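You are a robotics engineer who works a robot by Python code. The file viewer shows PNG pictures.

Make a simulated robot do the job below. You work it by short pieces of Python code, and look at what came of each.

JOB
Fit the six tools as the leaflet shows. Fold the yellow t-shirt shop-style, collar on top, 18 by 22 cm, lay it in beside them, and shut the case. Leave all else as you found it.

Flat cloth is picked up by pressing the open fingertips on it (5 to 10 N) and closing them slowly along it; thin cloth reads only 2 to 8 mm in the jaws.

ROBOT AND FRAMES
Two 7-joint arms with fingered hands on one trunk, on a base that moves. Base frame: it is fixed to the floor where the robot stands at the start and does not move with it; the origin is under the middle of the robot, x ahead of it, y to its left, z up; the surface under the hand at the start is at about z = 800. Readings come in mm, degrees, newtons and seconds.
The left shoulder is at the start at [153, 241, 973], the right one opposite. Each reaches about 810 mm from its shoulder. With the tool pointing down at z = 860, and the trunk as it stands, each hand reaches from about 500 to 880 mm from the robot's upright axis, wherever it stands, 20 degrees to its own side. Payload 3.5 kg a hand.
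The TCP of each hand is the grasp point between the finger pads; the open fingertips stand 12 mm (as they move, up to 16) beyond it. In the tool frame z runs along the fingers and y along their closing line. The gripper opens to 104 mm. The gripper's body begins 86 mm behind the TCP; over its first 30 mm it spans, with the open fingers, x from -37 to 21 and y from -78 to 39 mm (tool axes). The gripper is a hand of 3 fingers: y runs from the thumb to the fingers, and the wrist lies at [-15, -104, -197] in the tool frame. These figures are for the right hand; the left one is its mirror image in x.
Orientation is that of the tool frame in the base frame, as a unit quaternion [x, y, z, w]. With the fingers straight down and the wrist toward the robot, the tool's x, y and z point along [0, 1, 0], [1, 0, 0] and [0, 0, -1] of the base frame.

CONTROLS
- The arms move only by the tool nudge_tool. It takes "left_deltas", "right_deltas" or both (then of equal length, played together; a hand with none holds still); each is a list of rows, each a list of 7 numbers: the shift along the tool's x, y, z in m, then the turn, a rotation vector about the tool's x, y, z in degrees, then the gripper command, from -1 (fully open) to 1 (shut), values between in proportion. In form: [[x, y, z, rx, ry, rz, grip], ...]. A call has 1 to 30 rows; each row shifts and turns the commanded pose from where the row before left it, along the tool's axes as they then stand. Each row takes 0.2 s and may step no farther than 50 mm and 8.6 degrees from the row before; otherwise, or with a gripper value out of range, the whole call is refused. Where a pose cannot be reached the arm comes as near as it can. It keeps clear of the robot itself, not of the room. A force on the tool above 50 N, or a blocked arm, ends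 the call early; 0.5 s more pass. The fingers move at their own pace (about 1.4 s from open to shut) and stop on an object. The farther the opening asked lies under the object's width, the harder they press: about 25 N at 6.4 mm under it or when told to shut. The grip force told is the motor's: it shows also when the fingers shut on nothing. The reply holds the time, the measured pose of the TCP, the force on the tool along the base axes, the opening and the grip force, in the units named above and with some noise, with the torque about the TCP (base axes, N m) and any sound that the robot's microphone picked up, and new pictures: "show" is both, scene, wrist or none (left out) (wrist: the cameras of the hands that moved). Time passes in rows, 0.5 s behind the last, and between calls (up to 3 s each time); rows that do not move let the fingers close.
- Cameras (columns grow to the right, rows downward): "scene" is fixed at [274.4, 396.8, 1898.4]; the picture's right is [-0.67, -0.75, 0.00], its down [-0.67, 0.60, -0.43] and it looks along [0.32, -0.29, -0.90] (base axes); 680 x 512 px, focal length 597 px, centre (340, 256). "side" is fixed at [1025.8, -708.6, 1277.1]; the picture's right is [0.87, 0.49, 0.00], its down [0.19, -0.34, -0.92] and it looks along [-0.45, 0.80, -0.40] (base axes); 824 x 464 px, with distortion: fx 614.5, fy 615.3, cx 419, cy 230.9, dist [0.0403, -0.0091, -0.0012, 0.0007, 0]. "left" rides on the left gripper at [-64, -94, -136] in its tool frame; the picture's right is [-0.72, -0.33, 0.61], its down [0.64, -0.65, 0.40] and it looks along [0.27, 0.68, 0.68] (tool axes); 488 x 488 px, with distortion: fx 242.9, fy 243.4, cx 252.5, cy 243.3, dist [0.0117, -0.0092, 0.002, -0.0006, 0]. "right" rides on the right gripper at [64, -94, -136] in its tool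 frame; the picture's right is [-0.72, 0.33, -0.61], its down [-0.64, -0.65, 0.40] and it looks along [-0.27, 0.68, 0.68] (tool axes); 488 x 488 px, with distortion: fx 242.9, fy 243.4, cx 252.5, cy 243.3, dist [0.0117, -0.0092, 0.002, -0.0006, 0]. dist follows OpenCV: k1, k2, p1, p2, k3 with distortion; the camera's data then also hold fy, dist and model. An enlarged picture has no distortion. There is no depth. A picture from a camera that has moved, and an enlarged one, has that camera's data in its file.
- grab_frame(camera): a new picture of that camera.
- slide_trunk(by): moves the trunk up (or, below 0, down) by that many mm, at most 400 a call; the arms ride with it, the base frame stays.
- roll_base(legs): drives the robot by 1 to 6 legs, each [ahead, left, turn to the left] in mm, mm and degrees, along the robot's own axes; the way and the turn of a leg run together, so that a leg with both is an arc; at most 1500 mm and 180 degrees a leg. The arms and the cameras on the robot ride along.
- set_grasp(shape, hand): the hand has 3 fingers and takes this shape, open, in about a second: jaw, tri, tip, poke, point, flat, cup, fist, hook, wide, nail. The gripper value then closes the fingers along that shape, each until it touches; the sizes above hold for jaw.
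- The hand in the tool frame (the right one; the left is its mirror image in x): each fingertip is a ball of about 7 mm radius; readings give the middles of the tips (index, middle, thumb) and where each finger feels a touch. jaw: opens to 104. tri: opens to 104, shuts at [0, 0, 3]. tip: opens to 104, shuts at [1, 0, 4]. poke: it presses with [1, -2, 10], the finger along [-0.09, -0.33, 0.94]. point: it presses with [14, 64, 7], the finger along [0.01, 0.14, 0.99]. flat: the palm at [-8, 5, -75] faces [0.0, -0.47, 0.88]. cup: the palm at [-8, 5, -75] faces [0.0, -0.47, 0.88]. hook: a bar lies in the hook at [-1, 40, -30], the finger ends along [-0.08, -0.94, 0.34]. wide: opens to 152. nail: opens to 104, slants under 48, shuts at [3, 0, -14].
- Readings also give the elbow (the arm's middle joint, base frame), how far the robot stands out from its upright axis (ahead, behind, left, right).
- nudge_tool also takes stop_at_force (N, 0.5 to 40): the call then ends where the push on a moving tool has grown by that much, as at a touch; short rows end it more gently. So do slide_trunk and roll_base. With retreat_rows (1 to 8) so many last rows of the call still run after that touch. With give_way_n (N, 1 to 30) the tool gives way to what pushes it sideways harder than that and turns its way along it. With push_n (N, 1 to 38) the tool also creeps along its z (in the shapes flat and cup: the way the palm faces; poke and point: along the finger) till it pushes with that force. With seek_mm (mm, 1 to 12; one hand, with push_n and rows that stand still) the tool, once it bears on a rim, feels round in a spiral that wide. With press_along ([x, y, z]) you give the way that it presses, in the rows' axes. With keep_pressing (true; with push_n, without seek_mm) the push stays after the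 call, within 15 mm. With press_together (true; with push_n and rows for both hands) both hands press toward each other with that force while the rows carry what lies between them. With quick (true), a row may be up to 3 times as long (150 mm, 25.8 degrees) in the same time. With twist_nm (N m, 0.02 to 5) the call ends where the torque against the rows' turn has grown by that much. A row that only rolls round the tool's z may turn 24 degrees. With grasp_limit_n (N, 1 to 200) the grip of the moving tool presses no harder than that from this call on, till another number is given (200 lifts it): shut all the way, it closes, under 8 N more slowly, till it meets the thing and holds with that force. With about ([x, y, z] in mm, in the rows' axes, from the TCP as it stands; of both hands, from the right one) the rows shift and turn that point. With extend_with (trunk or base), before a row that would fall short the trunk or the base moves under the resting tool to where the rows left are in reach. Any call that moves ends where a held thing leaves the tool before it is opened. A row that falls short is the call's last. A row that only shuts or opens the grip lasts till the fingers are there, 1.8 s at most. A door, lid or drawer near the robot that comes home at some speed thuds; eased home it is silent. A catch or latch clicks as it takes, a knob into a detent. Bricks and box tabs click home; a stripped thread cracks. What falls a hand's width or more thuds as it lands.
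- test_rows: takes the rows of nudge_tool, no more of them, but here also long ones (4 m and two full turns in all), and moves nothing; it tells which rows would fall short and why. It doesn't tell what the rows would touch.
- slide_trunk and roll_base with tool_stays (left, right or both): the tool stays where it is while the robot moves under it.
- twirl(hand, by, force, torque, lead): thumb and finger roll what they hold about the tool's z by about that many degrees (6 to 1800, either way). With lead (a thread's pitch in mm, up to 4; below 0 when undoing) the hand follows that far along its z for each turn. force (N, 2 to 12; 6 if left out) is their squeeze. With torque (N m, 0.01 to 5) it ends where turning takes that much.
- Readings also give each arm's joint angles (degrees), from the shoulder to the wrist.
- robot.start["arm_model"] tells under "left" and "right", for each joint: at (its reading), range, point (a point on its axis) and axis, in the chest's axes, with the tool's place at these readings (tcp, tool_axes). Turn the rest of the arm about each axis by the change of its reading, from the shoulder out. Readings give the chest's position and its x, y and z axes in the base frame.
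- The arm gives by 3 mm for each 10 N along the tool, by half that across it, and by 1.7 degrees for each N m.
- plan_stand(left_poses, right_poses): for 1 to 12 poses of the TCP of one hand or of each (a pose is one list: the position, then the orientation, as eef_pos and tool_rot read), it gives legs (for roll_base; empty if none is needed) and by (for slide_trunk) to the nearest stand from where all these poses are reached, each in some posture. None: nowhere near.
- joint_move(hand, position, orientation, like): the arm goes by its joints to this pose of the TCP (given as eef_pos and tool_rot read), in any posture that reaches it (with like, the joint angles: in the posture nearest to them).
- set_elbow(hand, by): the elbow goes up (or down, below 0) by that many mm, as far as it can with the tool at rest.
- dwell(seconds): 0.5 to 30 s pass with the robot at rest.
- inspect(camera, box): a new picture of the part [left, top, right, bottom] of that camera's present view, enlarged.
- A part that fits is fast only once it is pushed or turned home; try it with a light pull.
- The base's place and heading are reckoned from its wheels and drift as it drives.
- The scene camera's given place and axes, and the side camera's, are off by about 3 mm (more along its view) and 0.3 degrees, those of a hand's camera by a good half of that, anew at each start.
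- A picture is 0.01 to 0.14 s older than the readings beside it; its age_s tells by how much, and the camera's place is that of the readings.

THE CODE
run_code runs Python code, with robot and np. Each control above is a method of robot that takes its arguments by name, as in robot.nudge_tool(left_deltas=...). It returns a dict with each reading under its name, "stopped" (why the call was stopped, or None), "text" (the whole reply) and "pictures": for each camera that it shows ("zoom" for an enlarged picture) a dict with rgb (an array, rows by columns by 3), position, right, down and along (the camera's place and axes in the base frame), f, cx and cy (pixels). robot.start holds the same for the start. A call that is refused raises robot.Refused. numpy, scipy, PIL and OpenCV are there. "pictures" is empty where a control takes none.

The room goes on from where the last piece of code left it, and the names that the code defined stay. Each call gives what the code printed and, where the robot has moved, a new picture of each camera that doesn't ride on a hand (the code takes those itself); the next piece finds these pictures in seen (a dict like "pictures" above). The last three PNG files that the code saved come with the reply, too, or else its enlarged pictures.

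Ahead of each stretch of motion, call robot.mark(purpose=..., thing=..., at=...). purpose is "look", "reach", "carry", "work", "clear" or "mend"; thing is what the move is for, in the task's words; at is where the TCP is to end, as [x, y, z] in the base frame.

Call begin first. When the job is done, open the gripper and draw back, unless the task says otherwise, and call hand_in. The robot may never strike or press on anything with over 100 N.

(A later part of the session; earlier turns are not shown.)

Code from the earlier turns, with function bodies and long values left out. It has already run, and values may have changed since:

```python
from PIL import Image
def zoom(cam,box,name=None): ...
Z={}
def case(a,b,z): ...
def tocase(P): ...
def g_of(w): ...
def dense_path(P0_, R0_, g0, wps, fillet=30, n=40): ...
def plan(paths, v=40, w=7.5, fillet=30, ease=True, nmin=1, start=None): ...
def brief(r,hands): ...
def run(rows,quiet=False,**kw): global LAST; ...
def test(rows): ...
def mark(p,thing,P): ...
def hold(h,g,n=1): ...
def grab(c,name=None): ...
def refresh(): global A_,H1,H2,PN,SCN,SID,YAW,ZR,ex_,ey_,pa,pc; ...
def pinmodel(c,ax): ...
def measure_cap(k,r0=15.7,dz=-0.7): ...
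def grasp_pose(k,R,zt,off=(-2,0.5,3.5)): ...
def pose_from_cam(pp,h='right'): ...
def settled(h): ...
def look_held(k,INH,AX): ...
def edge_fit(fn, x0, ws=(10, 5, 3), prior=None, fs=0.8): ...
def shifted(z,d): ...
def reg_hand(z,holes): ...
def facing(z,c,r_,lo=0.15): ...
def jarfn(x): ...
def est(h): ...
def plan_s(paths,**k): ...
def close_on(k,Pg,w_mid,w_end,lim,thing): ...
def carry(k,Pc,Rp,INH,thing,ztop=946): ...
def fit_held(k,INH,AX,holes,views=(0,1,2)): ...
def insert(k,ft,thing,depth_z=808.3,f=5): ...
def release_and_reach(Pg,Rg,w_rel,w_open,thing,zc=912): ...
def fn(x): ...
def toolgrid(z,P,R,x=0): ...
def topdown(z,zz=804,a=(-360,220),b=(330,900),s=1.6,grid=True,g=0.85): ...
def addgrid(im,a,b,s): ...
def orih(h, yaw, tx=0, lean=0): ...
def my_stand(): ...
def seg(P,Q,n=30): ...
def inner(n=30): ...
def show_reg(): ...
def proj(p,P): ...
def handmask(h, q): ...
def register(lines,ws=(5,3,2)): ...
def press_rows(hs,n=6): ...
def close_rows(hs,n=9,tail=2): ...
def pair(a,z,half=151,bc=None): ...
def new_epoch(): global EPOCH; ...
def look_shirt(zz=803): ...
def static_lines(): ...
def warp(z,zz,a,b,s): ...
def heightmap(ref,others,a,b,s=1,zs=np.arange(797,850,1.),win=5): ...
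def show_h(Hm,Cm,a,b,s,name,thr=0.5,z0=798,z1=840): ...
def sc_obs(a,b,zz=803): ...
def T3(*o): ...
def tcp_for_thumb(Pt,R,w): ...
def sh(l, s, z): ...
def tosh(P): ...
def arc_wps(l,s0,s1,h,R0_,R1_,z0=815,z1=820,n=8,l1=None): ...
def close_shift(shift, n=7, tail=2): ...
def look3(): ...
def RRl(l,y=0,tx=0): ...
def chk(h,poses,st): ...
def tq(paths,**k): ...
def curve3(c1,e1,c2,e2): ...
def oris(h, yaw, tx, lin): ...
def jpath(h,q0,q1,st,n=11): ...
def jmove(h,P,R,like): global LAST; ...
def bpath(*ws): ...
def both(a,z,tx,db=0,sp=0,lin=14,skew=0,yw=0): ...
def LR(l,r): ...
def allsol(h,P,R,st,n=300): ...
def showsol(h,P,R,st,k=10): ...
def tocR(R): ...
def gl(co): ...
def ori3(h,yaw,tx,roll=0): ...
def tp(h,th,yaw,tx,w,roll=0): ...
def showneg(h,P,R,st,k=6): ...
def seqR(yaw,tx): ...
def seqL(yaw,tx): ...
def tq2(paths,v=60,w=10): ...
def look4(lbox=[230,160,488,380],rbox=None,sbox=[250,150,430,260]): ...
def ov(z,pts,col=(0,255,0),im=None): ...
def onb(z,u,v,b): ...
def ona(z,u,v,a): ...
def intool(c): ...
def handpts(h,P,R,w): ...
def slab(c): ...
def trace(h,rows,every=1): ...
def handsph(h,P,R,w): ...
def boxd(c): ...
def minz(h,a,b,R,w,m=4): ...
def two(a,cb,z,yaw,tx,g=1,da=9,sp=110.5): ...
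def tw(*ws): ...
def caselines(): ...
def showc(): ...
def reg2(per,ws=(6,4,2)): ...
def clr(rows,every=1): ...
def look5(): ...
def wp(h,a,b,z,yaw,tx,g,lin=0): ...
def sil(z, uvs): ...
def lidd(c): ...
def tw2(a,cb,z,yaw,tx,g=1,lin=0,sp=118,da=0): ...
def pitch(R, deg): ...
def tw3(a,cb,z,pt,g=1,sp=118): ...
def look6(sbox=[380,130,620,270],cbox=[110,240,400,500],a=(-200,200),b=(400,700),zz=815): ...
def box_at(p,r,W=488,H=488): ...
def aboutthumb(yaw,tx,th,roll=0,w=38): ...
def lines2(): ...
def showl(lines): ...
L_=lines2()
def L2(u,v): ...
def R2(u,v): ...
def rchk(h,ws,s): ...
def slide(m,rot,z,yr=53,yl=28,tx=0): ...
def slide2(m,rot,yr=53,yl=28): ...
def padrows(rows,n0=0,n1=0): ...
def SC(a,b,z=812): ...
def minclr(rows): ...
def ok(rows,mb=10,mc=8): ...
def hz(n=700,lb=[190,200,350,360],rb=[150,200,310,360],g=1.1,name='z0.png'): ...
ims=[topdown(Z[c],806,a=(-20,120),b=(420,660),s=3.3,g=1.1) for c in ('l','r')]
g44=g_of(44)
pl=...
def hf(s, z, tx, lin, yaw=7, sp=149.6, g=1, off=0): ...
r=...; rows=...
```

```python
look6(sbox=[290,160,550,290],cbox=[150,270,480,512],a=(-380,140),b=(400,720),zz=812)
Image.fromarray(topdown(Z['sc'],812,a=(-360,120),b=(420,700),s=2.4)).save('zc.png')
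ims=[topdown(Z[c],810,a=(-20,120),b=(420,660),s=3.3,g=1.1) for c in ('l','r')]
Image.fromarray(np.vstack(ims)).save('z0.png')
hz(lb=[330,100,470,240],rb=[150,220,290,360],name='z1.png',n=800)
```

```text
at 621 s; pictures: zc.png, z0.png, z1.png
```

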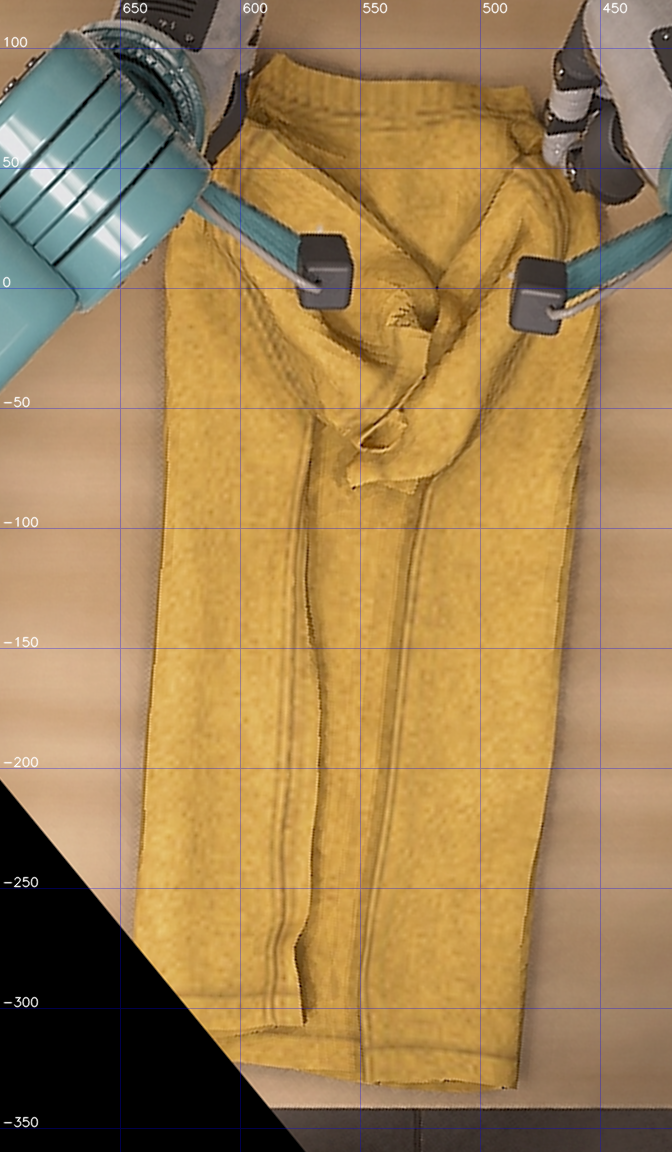

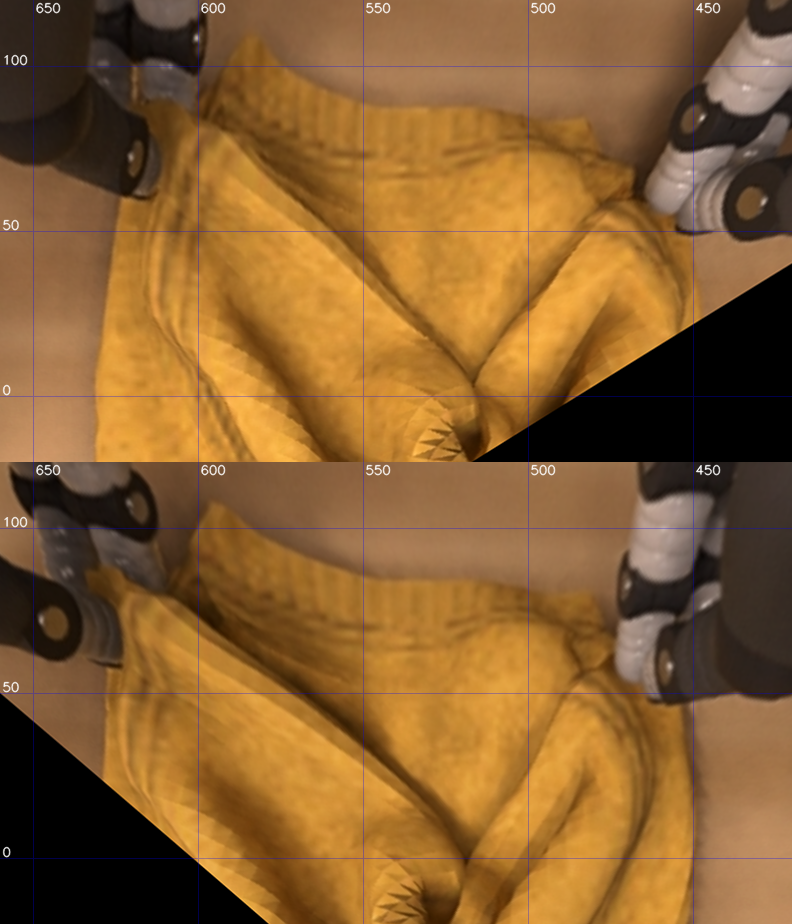

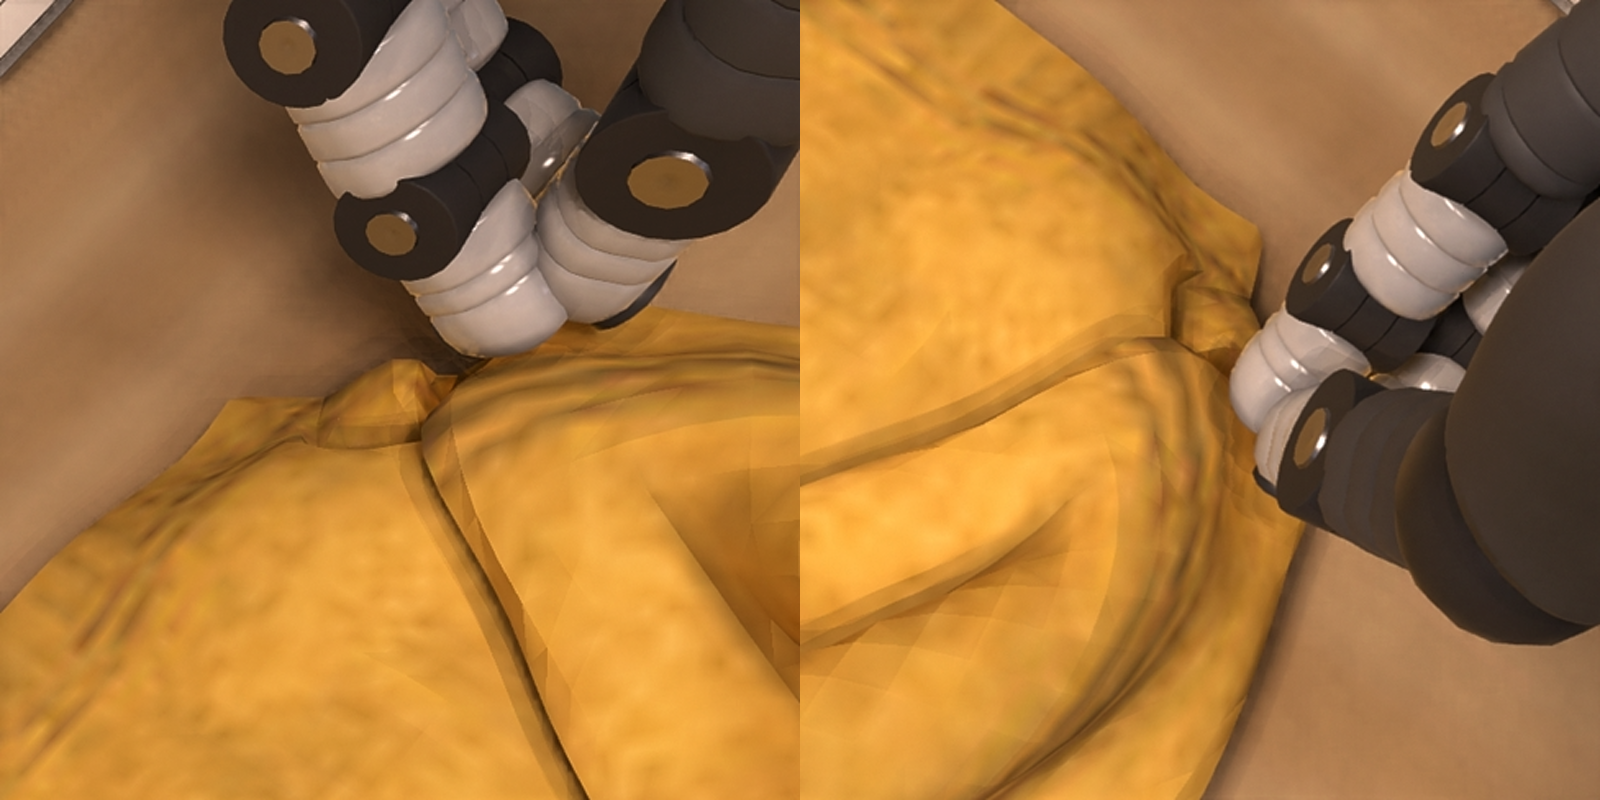

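```python
g48=g_of(48)
pl={'right':[wp('right',58,467,838,1,-8,g_of(40),4),wp('right',64,470,832,0,-12,g48,2),wp('right',64,470,819.5,0,-12,g48,2)],
    'left':[wp('left',63,613,834,12,-3,1,12),wp('left',63,613,834,12,-2,1,14),wp('left',63,613,833,12,-2,1,14)]}
rows=plan_s(pl,v=12,w=6,fillet=3)
P,R,_=pl['right'][-1]; print([tocase(P+R@np.array(t_)).tolist() for t_ in [(6,31,4),(-11,31,4),(0,-32,3)]])
if ok(rows):
    mark('mend','right shoulder corner of the yellow t-shirt',pl['right'][-1][0]); r=run(rows,quiet=True)
    r=run(press_rows(['right'],2),push_n=2.5)
    P,R=est('right'); print(tocase(P),[tocase(P+R@np.array(t_)).tolist() for t_ in r['right_fingertips']],r['right_ft_force'],r['left_width'])
    hz(lb=[300,80,480,260],rb=[110,180,310,380])
```

```text
[[93.5, 476.4, 809.4], [93.5, 459.4, 808.8], [32.1, 469.9, 823.2]]
rows 6 every row is in reach between 34.7 case 62.6 OK
rows 2
right W [657.2 246.6 819.1] case [ 62.1 469.1 819.1] yaw 0.1 z [-0.21   0.033 -0.977] F [0.2, 0.7, 1.4] T [-0.01, -0.01, 0.0] w 46.3 gf 0.0 
   tips [[6.3, 30.2, 3.6], [-10.8, 30.2, 3.9], [0.3, -31.9, 3.1]] q [113.7, 5.2, -77.6, 42.7, 68.5, -78.6, 37.3] elb [-237.3  306.9  988.4]
  t 623.6 stopped: None ['left_mean force: [0.22, -0.25, 0.04]', 'right_mean force: [-0.06, -0.1, 0.51]', 'right_touch: [-, [-14.6, 29.0, 11.3], -]', "right joints allow a turn about the tool's z of: [30.0, -40.0]"]
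[ 62.3 469.5 818.4] [[91.1, 476.0, 808.7], [91.0, 458.9, 807.9], [30.5, 469.9, 822.0]] [0.2, 0.7, 1.4] 6.3
at 624 s; pictures: scene, side, z0.png
```

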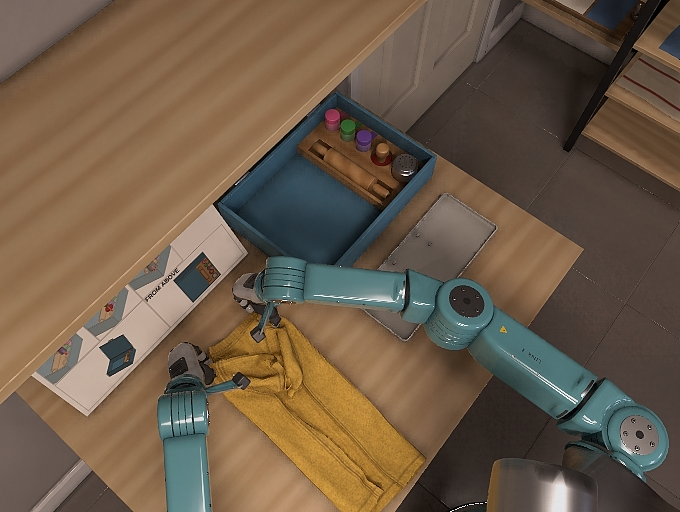

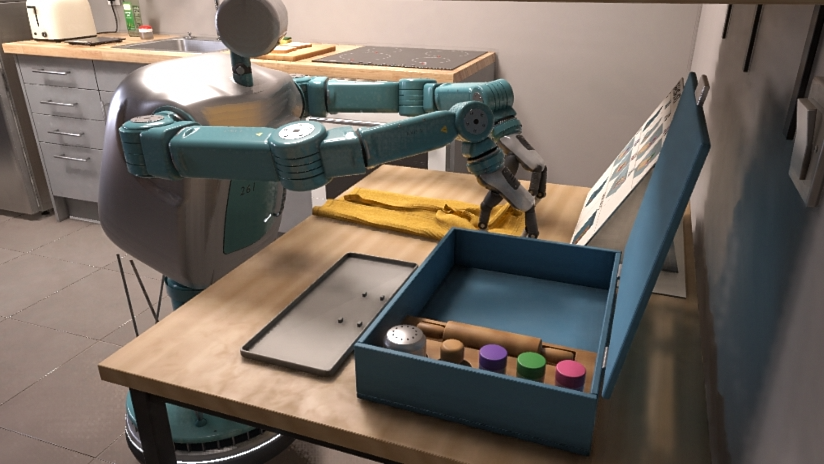

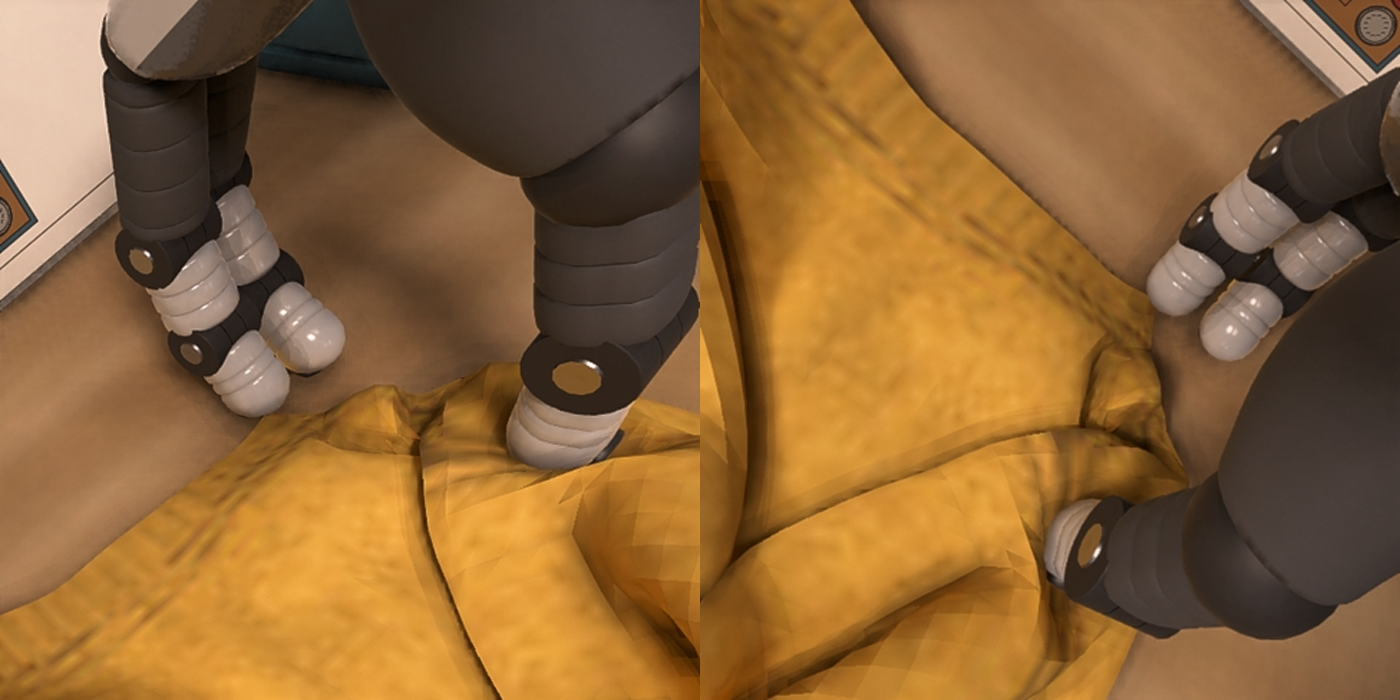

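```python
pl={'right':[wp('right',54,468.5,815.2,0,-12,g_of(20),2),wp('right',50,468.5,815.0,0,-12,1,2)]}
rows=padrows(plan_s(pl,v=2,w=6,fillet=1,ease=False),0,3)
if ok(rows):
    mark('mend','right shoulder corner of the yellow t-shirt',pl['right'][-1][0]); r=run(rows,grasp_limit_n=18)
    hz(lb=[300,80,480,260],rb=[110,180,310,380],name='z1.png')
    if r['right_width']>4:
        rows=plan_s({'right':[wp('right',47,467,836,1,-6,1,6)]},v=10,w=5,fillet=3)
        if ok(rows): r=run(rows); hz(lb=[300,80,480,260],rb=[110,180,310,380])
```

```text
rows 10 every row is in reach between 35.4 case 62.6 OK
rows 10
right W [646.1 245.8 815.8] case [ 51.  470.1 815.8] yaw 0.6 z [-0.21   0.032 -0.977] F [0.8, 0.6, 0.9] T [-0.01, -0.02, 0.0] w 6.3 gf 17.9 
   tips [[5.8, 5.8, 2.3], [-10.2, 6.1, 1.8], [-0.6, 1.9, -1.7]] q [112.7, 8.6, -77.7, 50.2, 67.9, -79.8, 40.8] elb [-235.   291.3  983.8]
  t 626.1 stopped: None ['left_mean force: [-0.17, 0.0, 0.01]', 'right_mean force: [0.24, -0.21, 0.84]', "right joints allow a turn about the tool's z of: [40.0, -50.0]"]
rows 4 every row is in reach between 35.6 case 63.9 OK
rows 4
right W [641.3 242.1 835.4] case [ 45.6 467.2 835.4] yaw 1.6 z [-0.113  0.1   -0.989] F [0.0, 1.2, 0.3] T [-0.04, 0.0, 0.0] w 0.1 gf 14.9 
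   tips [[5.7, 4.7, 4.9], [-11.2, 2.5, 4.3], [-0.1, -3.0, 2.2]] q [111.9, 16.1, -75.8, 63.9, 65.7, -77.3, 47.3] elb [-241.7  251.8  979.5]
  t 627.7 stopped: stopped in row 4 (right hand): the held thing left the tool; the commanded pose is now the measured one ["right joints allow a turn about the tool's z of: [50.0, -60.0]", 'stopped in row 4 (right hand): the held thing left the tool; the commanded pose is now the measured one']
at 628 s; pictures: scene, side, z1.png, z0.png
```

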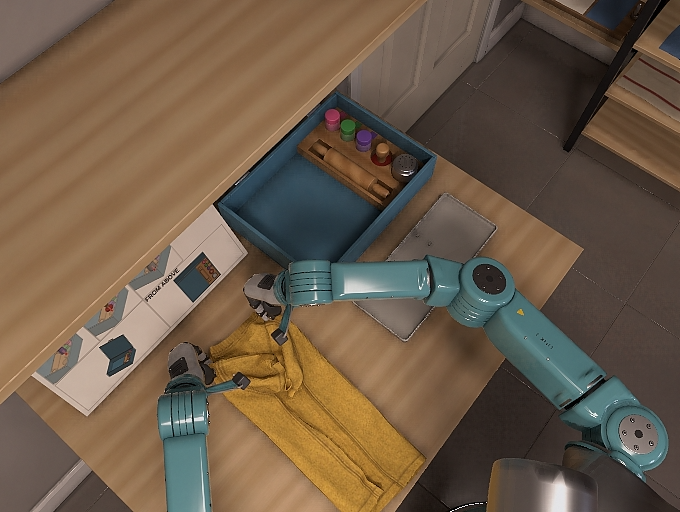

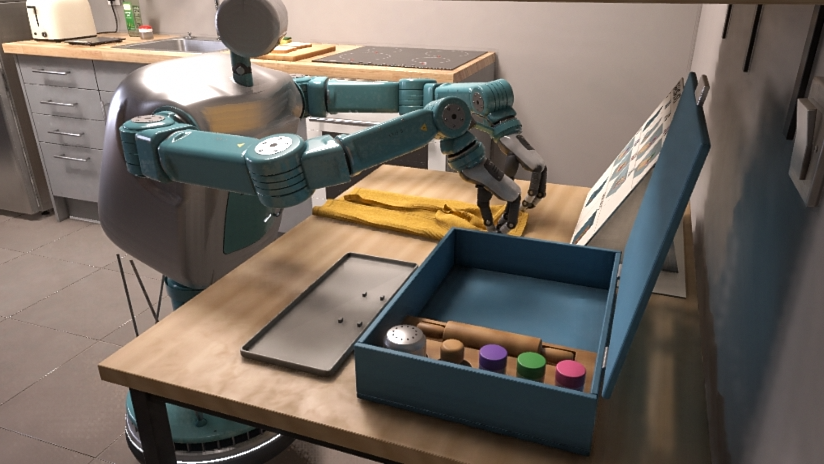

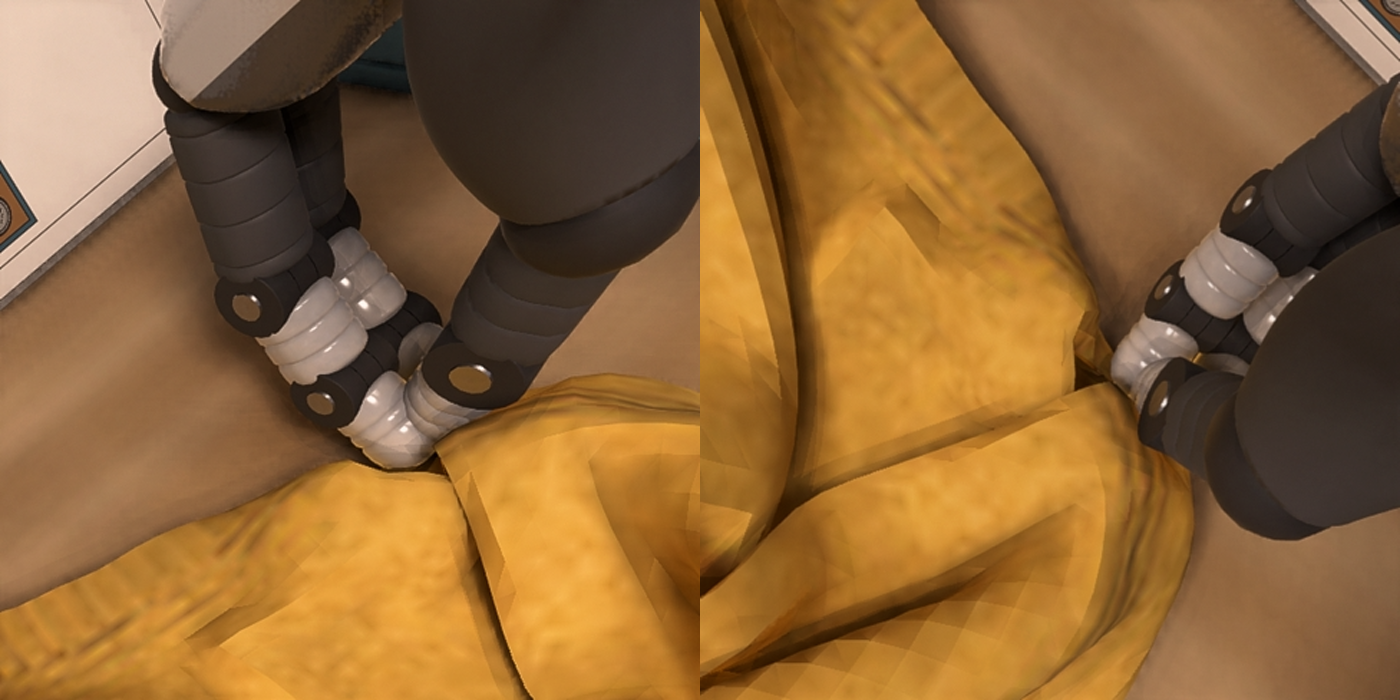

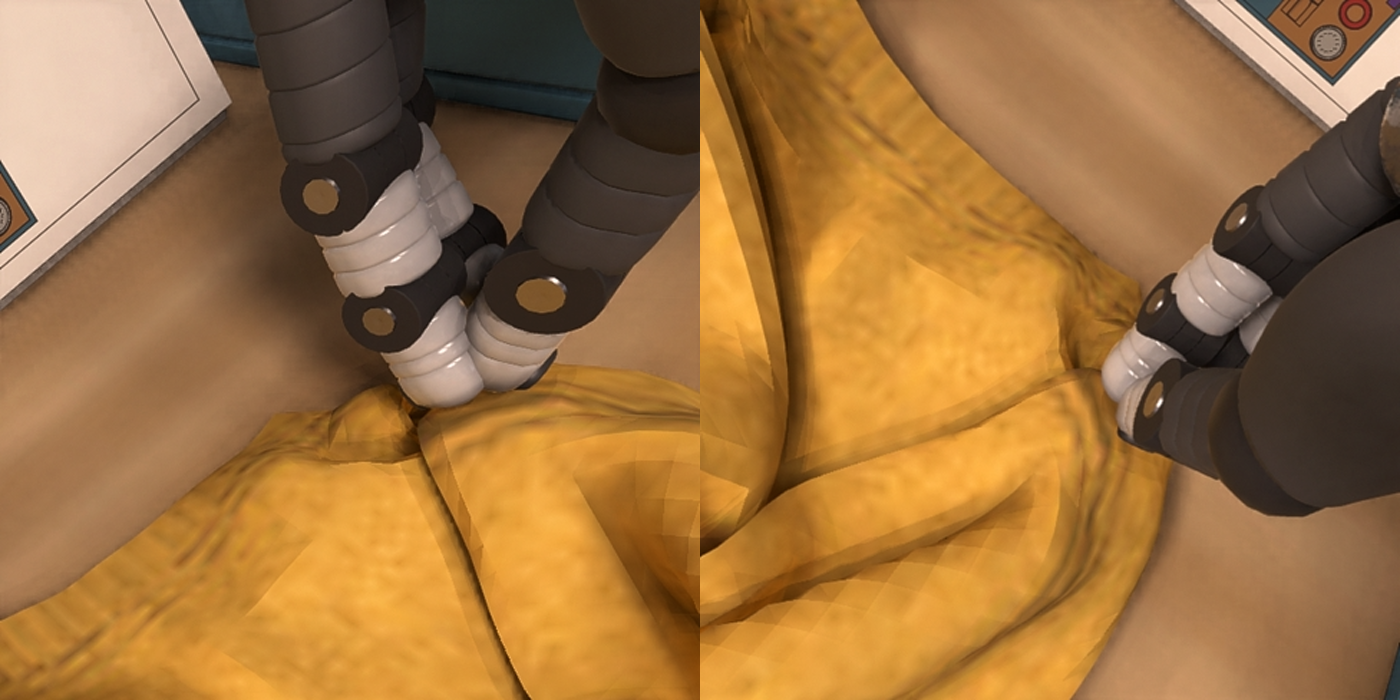

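```python
g70=g_of(70)
pl={'right':[wp('right',49,468,842,0,-5,g_of(50),3),wp('right',51,469,836,0,-4,g70,2),wp('right',51,469,817.5,0,-4,g70,2)]}
rows=plan_s(pl,v=10,w=6,fillet=3)
P,R,_=pl['right'][-1]; print([tocase(P+R@np.array(t_)).tolist() for t_ in [(6,42,4),(-11,42,4),(0,-43,3)]])
if ok(rows):
    mark('mend','right shoulder corner of the yellow t-shirt',pl['right'][-1][0]); r=run(rows,quiet=True)
    r=run(press_rows(['right'],4),push_n=5)
    P,R=est('right'); print(tocase(P),[tocase(P+R@np.array(t_)).tolist() for t_ in r['right_fingertips']],r['right_ft_force'],r['left_width'])
    hz(lb=[308,80,488,260],rb=[110,180,330,400])
```

```text
[[92.6, 475.2, 810.8], [92.6, 458.2, 810.2], [7.9, 469.0, 817.5]]
rows 8 every row is in reach between 32.0 case 65.5 OK
rows 4
right W [648.4 243.2 816.4] case [ 52.9 467.2 816.4] yaw 0.3 z [-0.063  0.038 -0.997] F [-0.3, -0.9, 4.8] T [-0.04, -0.14, -0.02] w 67.7 gf 0.0 
   tips [[6.0, 41.2, 3.8], [-11.0, 41.5, 3.9], [0.7, -42.8, 2.7]] q [110.6, 15.0, -78.3, 65.4, 60.2, -76.3, 50.6] elb [-242.2  256.4  971.8]
  t 631.5 stopped: None ['left_mean force: [0.06, -0.14, -0.12]', 'right_mean force: [-0.1, -0.24, 2.89]', 'right_touch: [-, [-15.1, 40.9, 12.6], -]', "right joints allow a turn about the tool's z of: [50.0, -60.0]"]
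[ 52.7 468.5 815.3] [[93.5, 474.8, 809.1], [93.9, 457.8, 808.3], [9.8, 469.1, 815.3]] [-0.3, -0.9, 4.8] 6.3
at 631 s; pictures: scene, side, z0.png
```

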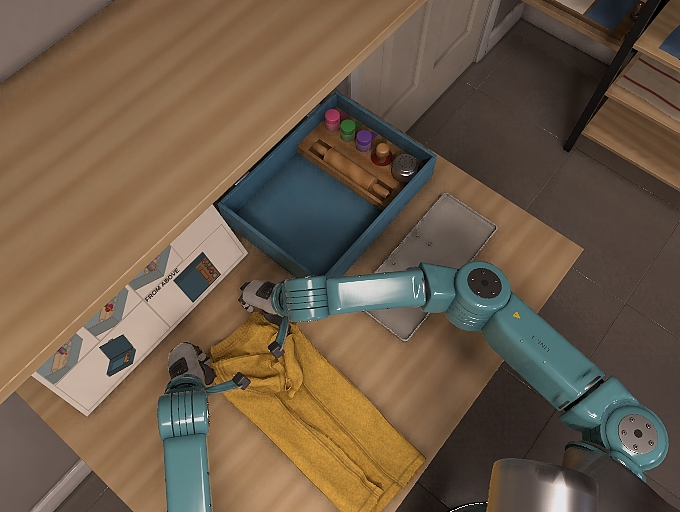

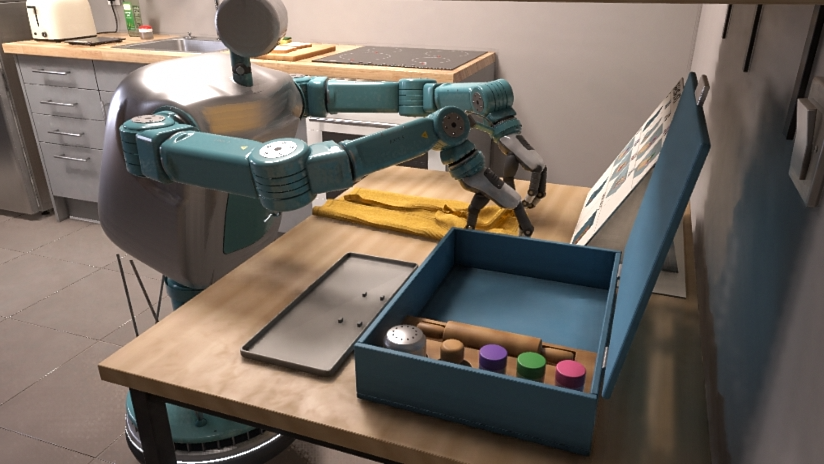

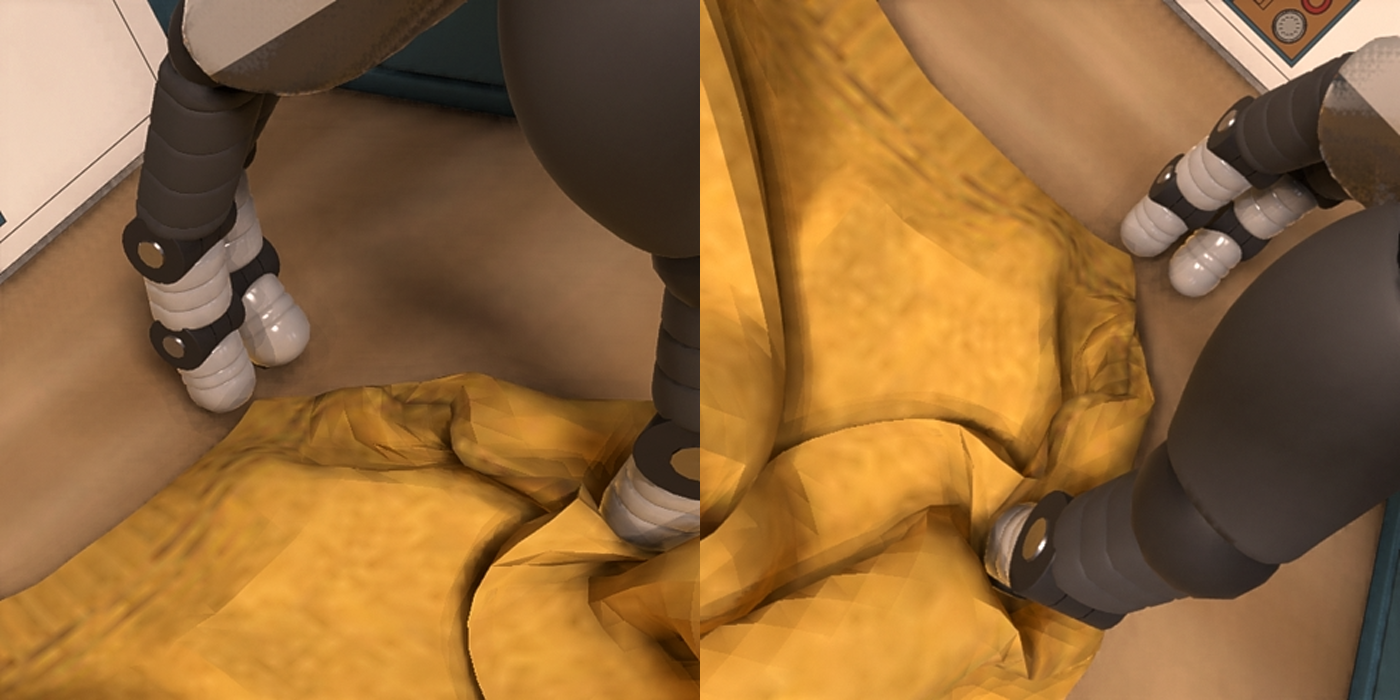

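```python
pl={'right':[wp('right',50,468.5,814.6,0,-3,g_of(60),2),wp('right',40,468,814.4,0,-6,g_of(28),2)]}
rows=padrows(plan_s(pl,v=2,w=2,fillet=1,ease=False),0,1)
if ok(rows):
    mark('mend','right shoulder corner of the yellow t-shirt',case(38,468,815)); r=run(rows)
    P,R=est('right'); print(tocase(P),[tocase(P+R@np.array(t_)).tolist() for t_ in r['right_fingertips']],r['right_ft_force'],r['left_width'])
    hz(lb=[308,80,488,260],rb=[130,200,300,370])
```

```text
rows 8 every row is in reach between 35.7 case 63.1 OK
rows 8
right W [635.2 241.5 812.7] case [ 39.6 467.5 812.7] yaw -0.1 z [-0.106  0.034 -0.994] F [1.0, 0.4, 3.7] T [0.01, 0.01, 0.02] w 21.6 gf 4.2 
   tips [[5.6, 15.0, 2.8], [-11.5, 17.4, 2.1], [0.4, -7.8, -0.2]] q [110.5, 15.5, -77.9, 67.1, 61.5, -79.0, 51.1] elb [-241.4  252.8  974.3]
  t 633.6 stopped: None ['right_touch: [[8.7, 15.6, 10.3], [-14.9, 16.6, 10.4], -]', "right joints allow a turn about the tool's z of: [50.0, -70.0]"]
[ 39.6 467.5 813. ] [[54.3, 473.2, 808.8], [56.7, 456.1, 808.7], [31.9, 467.9, 814.0]] [1.0, 0.4, 3.7] 6.3
at 634 s; pictures: scene, side, z0.png
```

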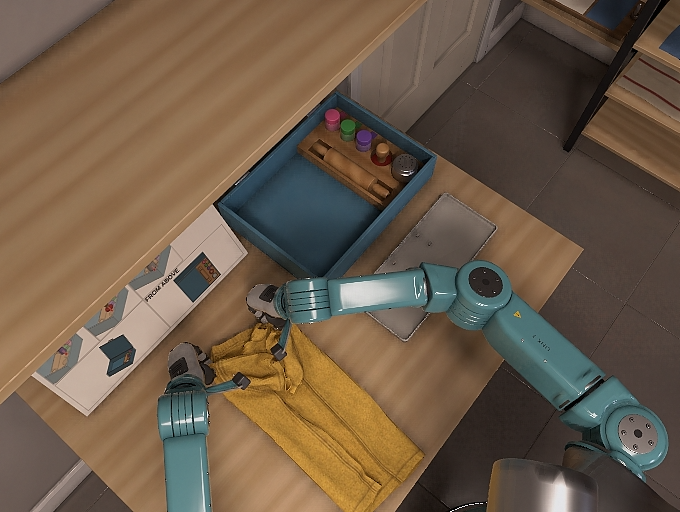

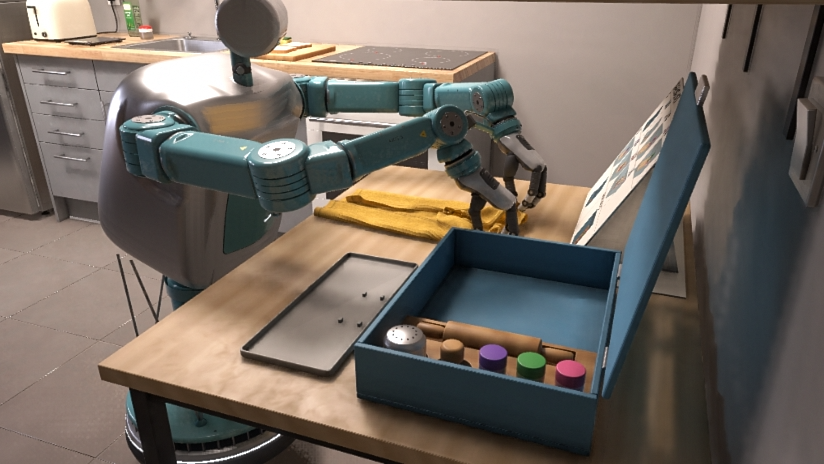

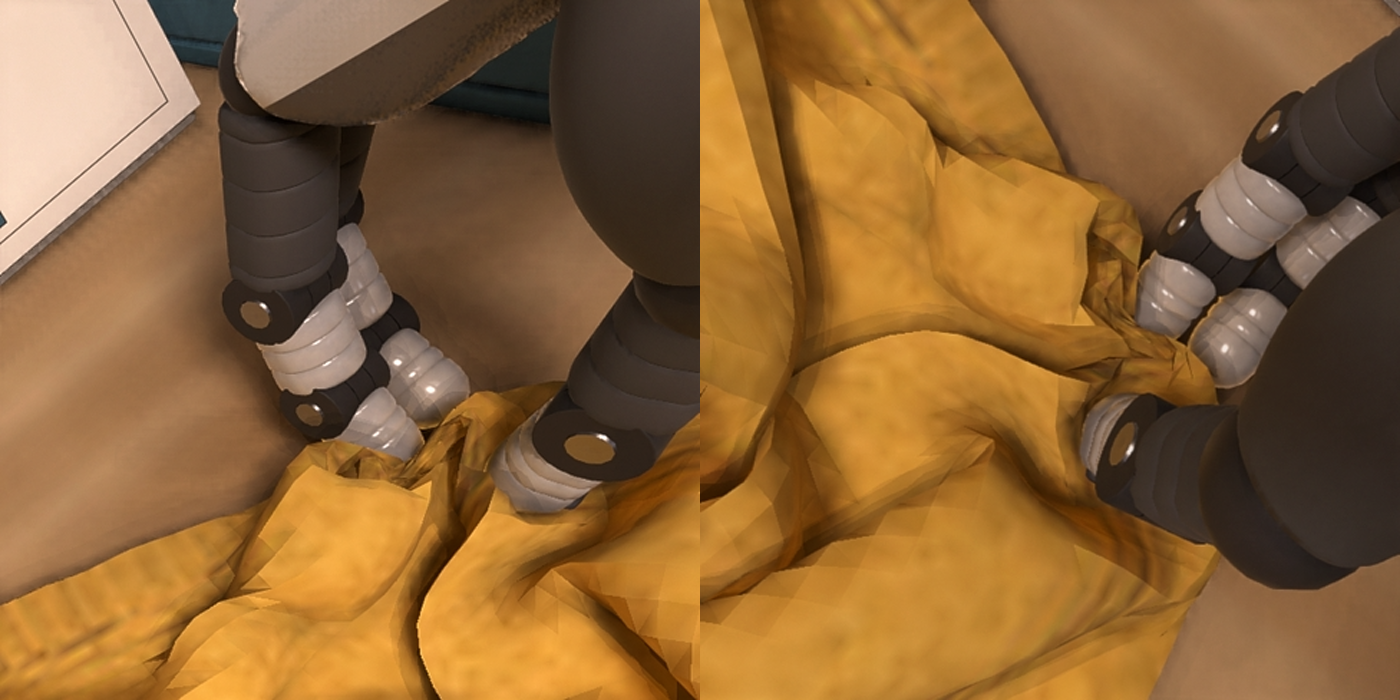

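```python
pl={'right':[wp('right',39,467.5,812.3,0,0,g_of(18),2),wp('right',38,467.5,812.3,0,3,1,2)]}
rows=padrows(plan_s(pl,v=2,w=2,fillet=1,ease=False),0,3)
if ok(rows):
    mark('mend','right shoulder corner of the yellow t-shirt',case(38,468,835)); r=run(rows,grasp_limit_n=12)
    hz(lb=[308,80,488,260],rb=[130,200,300,370],name='z1.png')
    if r['right_width']>6:
        rows=plan_s({'right':[wp('right',38,467,834,1,2,1,5)]},v=8,w=5,fillet=3)
        if ok(rows): r=run(rows); hz(lb=[308,80,488,260],rb=[130,200,300,370])
```

```text
rows 8 every row is in reach between 37.8 case 62.4 OK
rows 8
right W [631.8 241.1 813.6] case [ 36.2 467.6 813.6] yaw 0.0 z [ 0.046  0.035 -0.998] F [-1.6, 0.7, 5.0] T [0.01, 0.04, 0.01] w 12.5 gf 11.9 
   tips [[6.2, 10.7, 3.3], [-11.3, 10.6, 1.8], [-0.7, -7.7, 1.1]] q [108.9, 20.3, -79.3, 79.3, 52.8, -76.2, 59.9] elb [-248.1  229.9  964.2]
  t 635.7 stopped: None ['left_mean force: [-0.23, -0.04, 0.15]', 'right_mean force: [-0.93, -0.23, 5.79]', "right joints allow a turn about the tool's z of: [70.0, -80.0]"]
rows 4 every row is in reach between 45.9 case 64.3 OK
rows 4
right W [634.3 239.8 830.9] case [ 38.4 466.  830.9] yaw 0.7 z [ 0.035  0.082 -0.996] F [0.2, -0.4, -0.4] T [0.0, -0.01, 0.01] w 10.3 gf 12.4 
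   tips [[5.1, 10.9, 2.9], [-11.7, 11.6, 3.0], [-0.7, -7.7, 1.1]] q [109.6, 21.4, -76.9, 78.8, 55.6, -75.6, 57.6] elb [-249.9  226.3  969.4]
  t 636.8 stopped: None ["right joints allow a turn about the tool's z of: [70.0, -80.0]"]
at 637 s; pictures: scene, side, z1.png, z0.png
```

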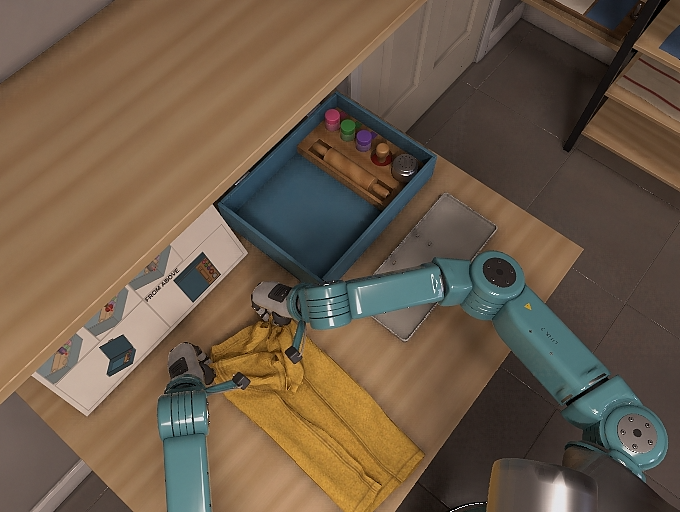

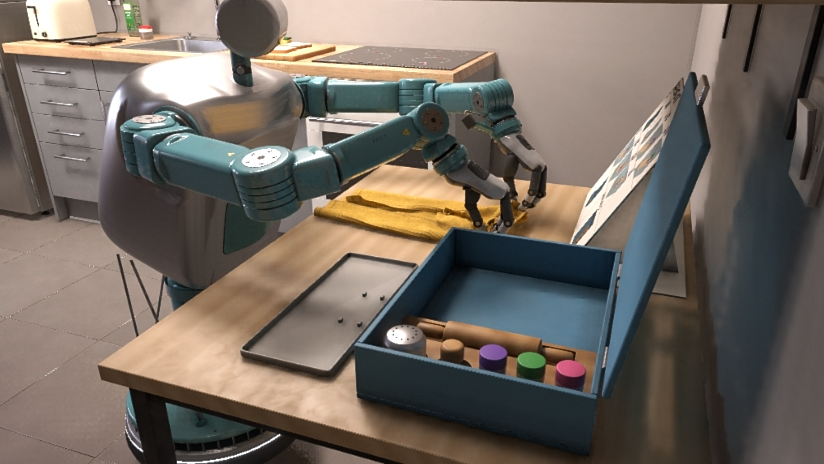

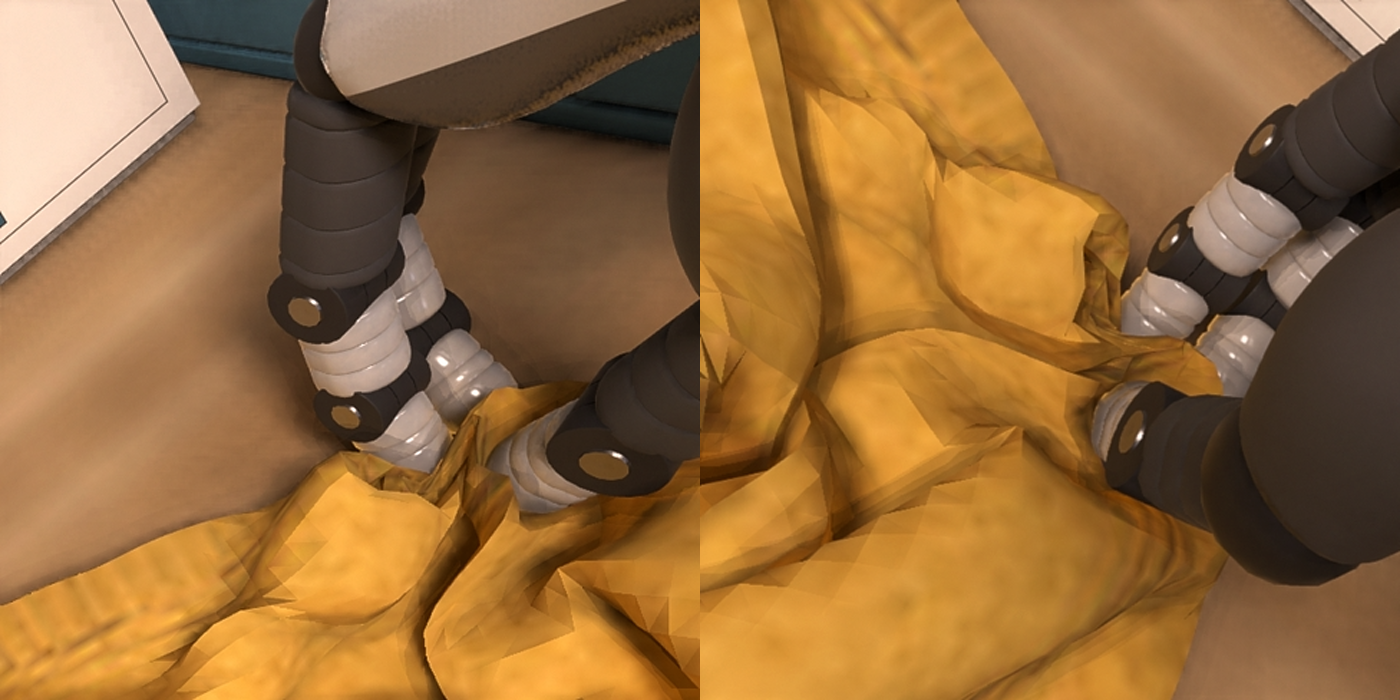

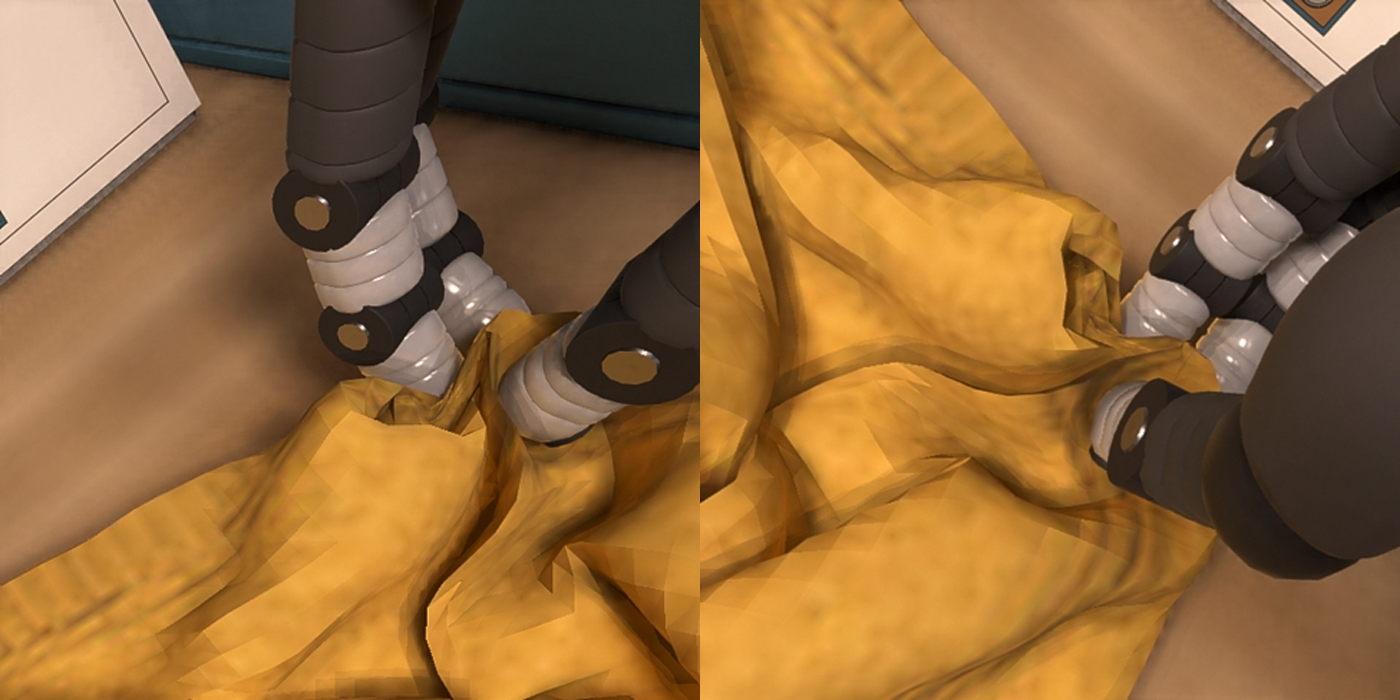

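```python
look6(sbox=[290,160,550,290],cbox=[150,270,480,512],a=(-380,140),b=(400,720),zz=812)
Image.fromarray(topdown(Z['sc'],812,a=(-360,120),b=(420,700),s=2.4)).save('zc.png')
hz(lb=[220,120,488,388],rb=[10,110,278,378],name='z0.png',n=800)
print(tocase(est('right')[0]),tocase(est('left')[0]),my_stand())
```

```text
[ 38.7 466.  831.2] [ 62.4 612.1 832.7] (np.float64(-688.7), np.float64(552.8), np.float64(-0.42142801856162393))
at 637 s; pictures: zs.png, zc.png, z0.png
```

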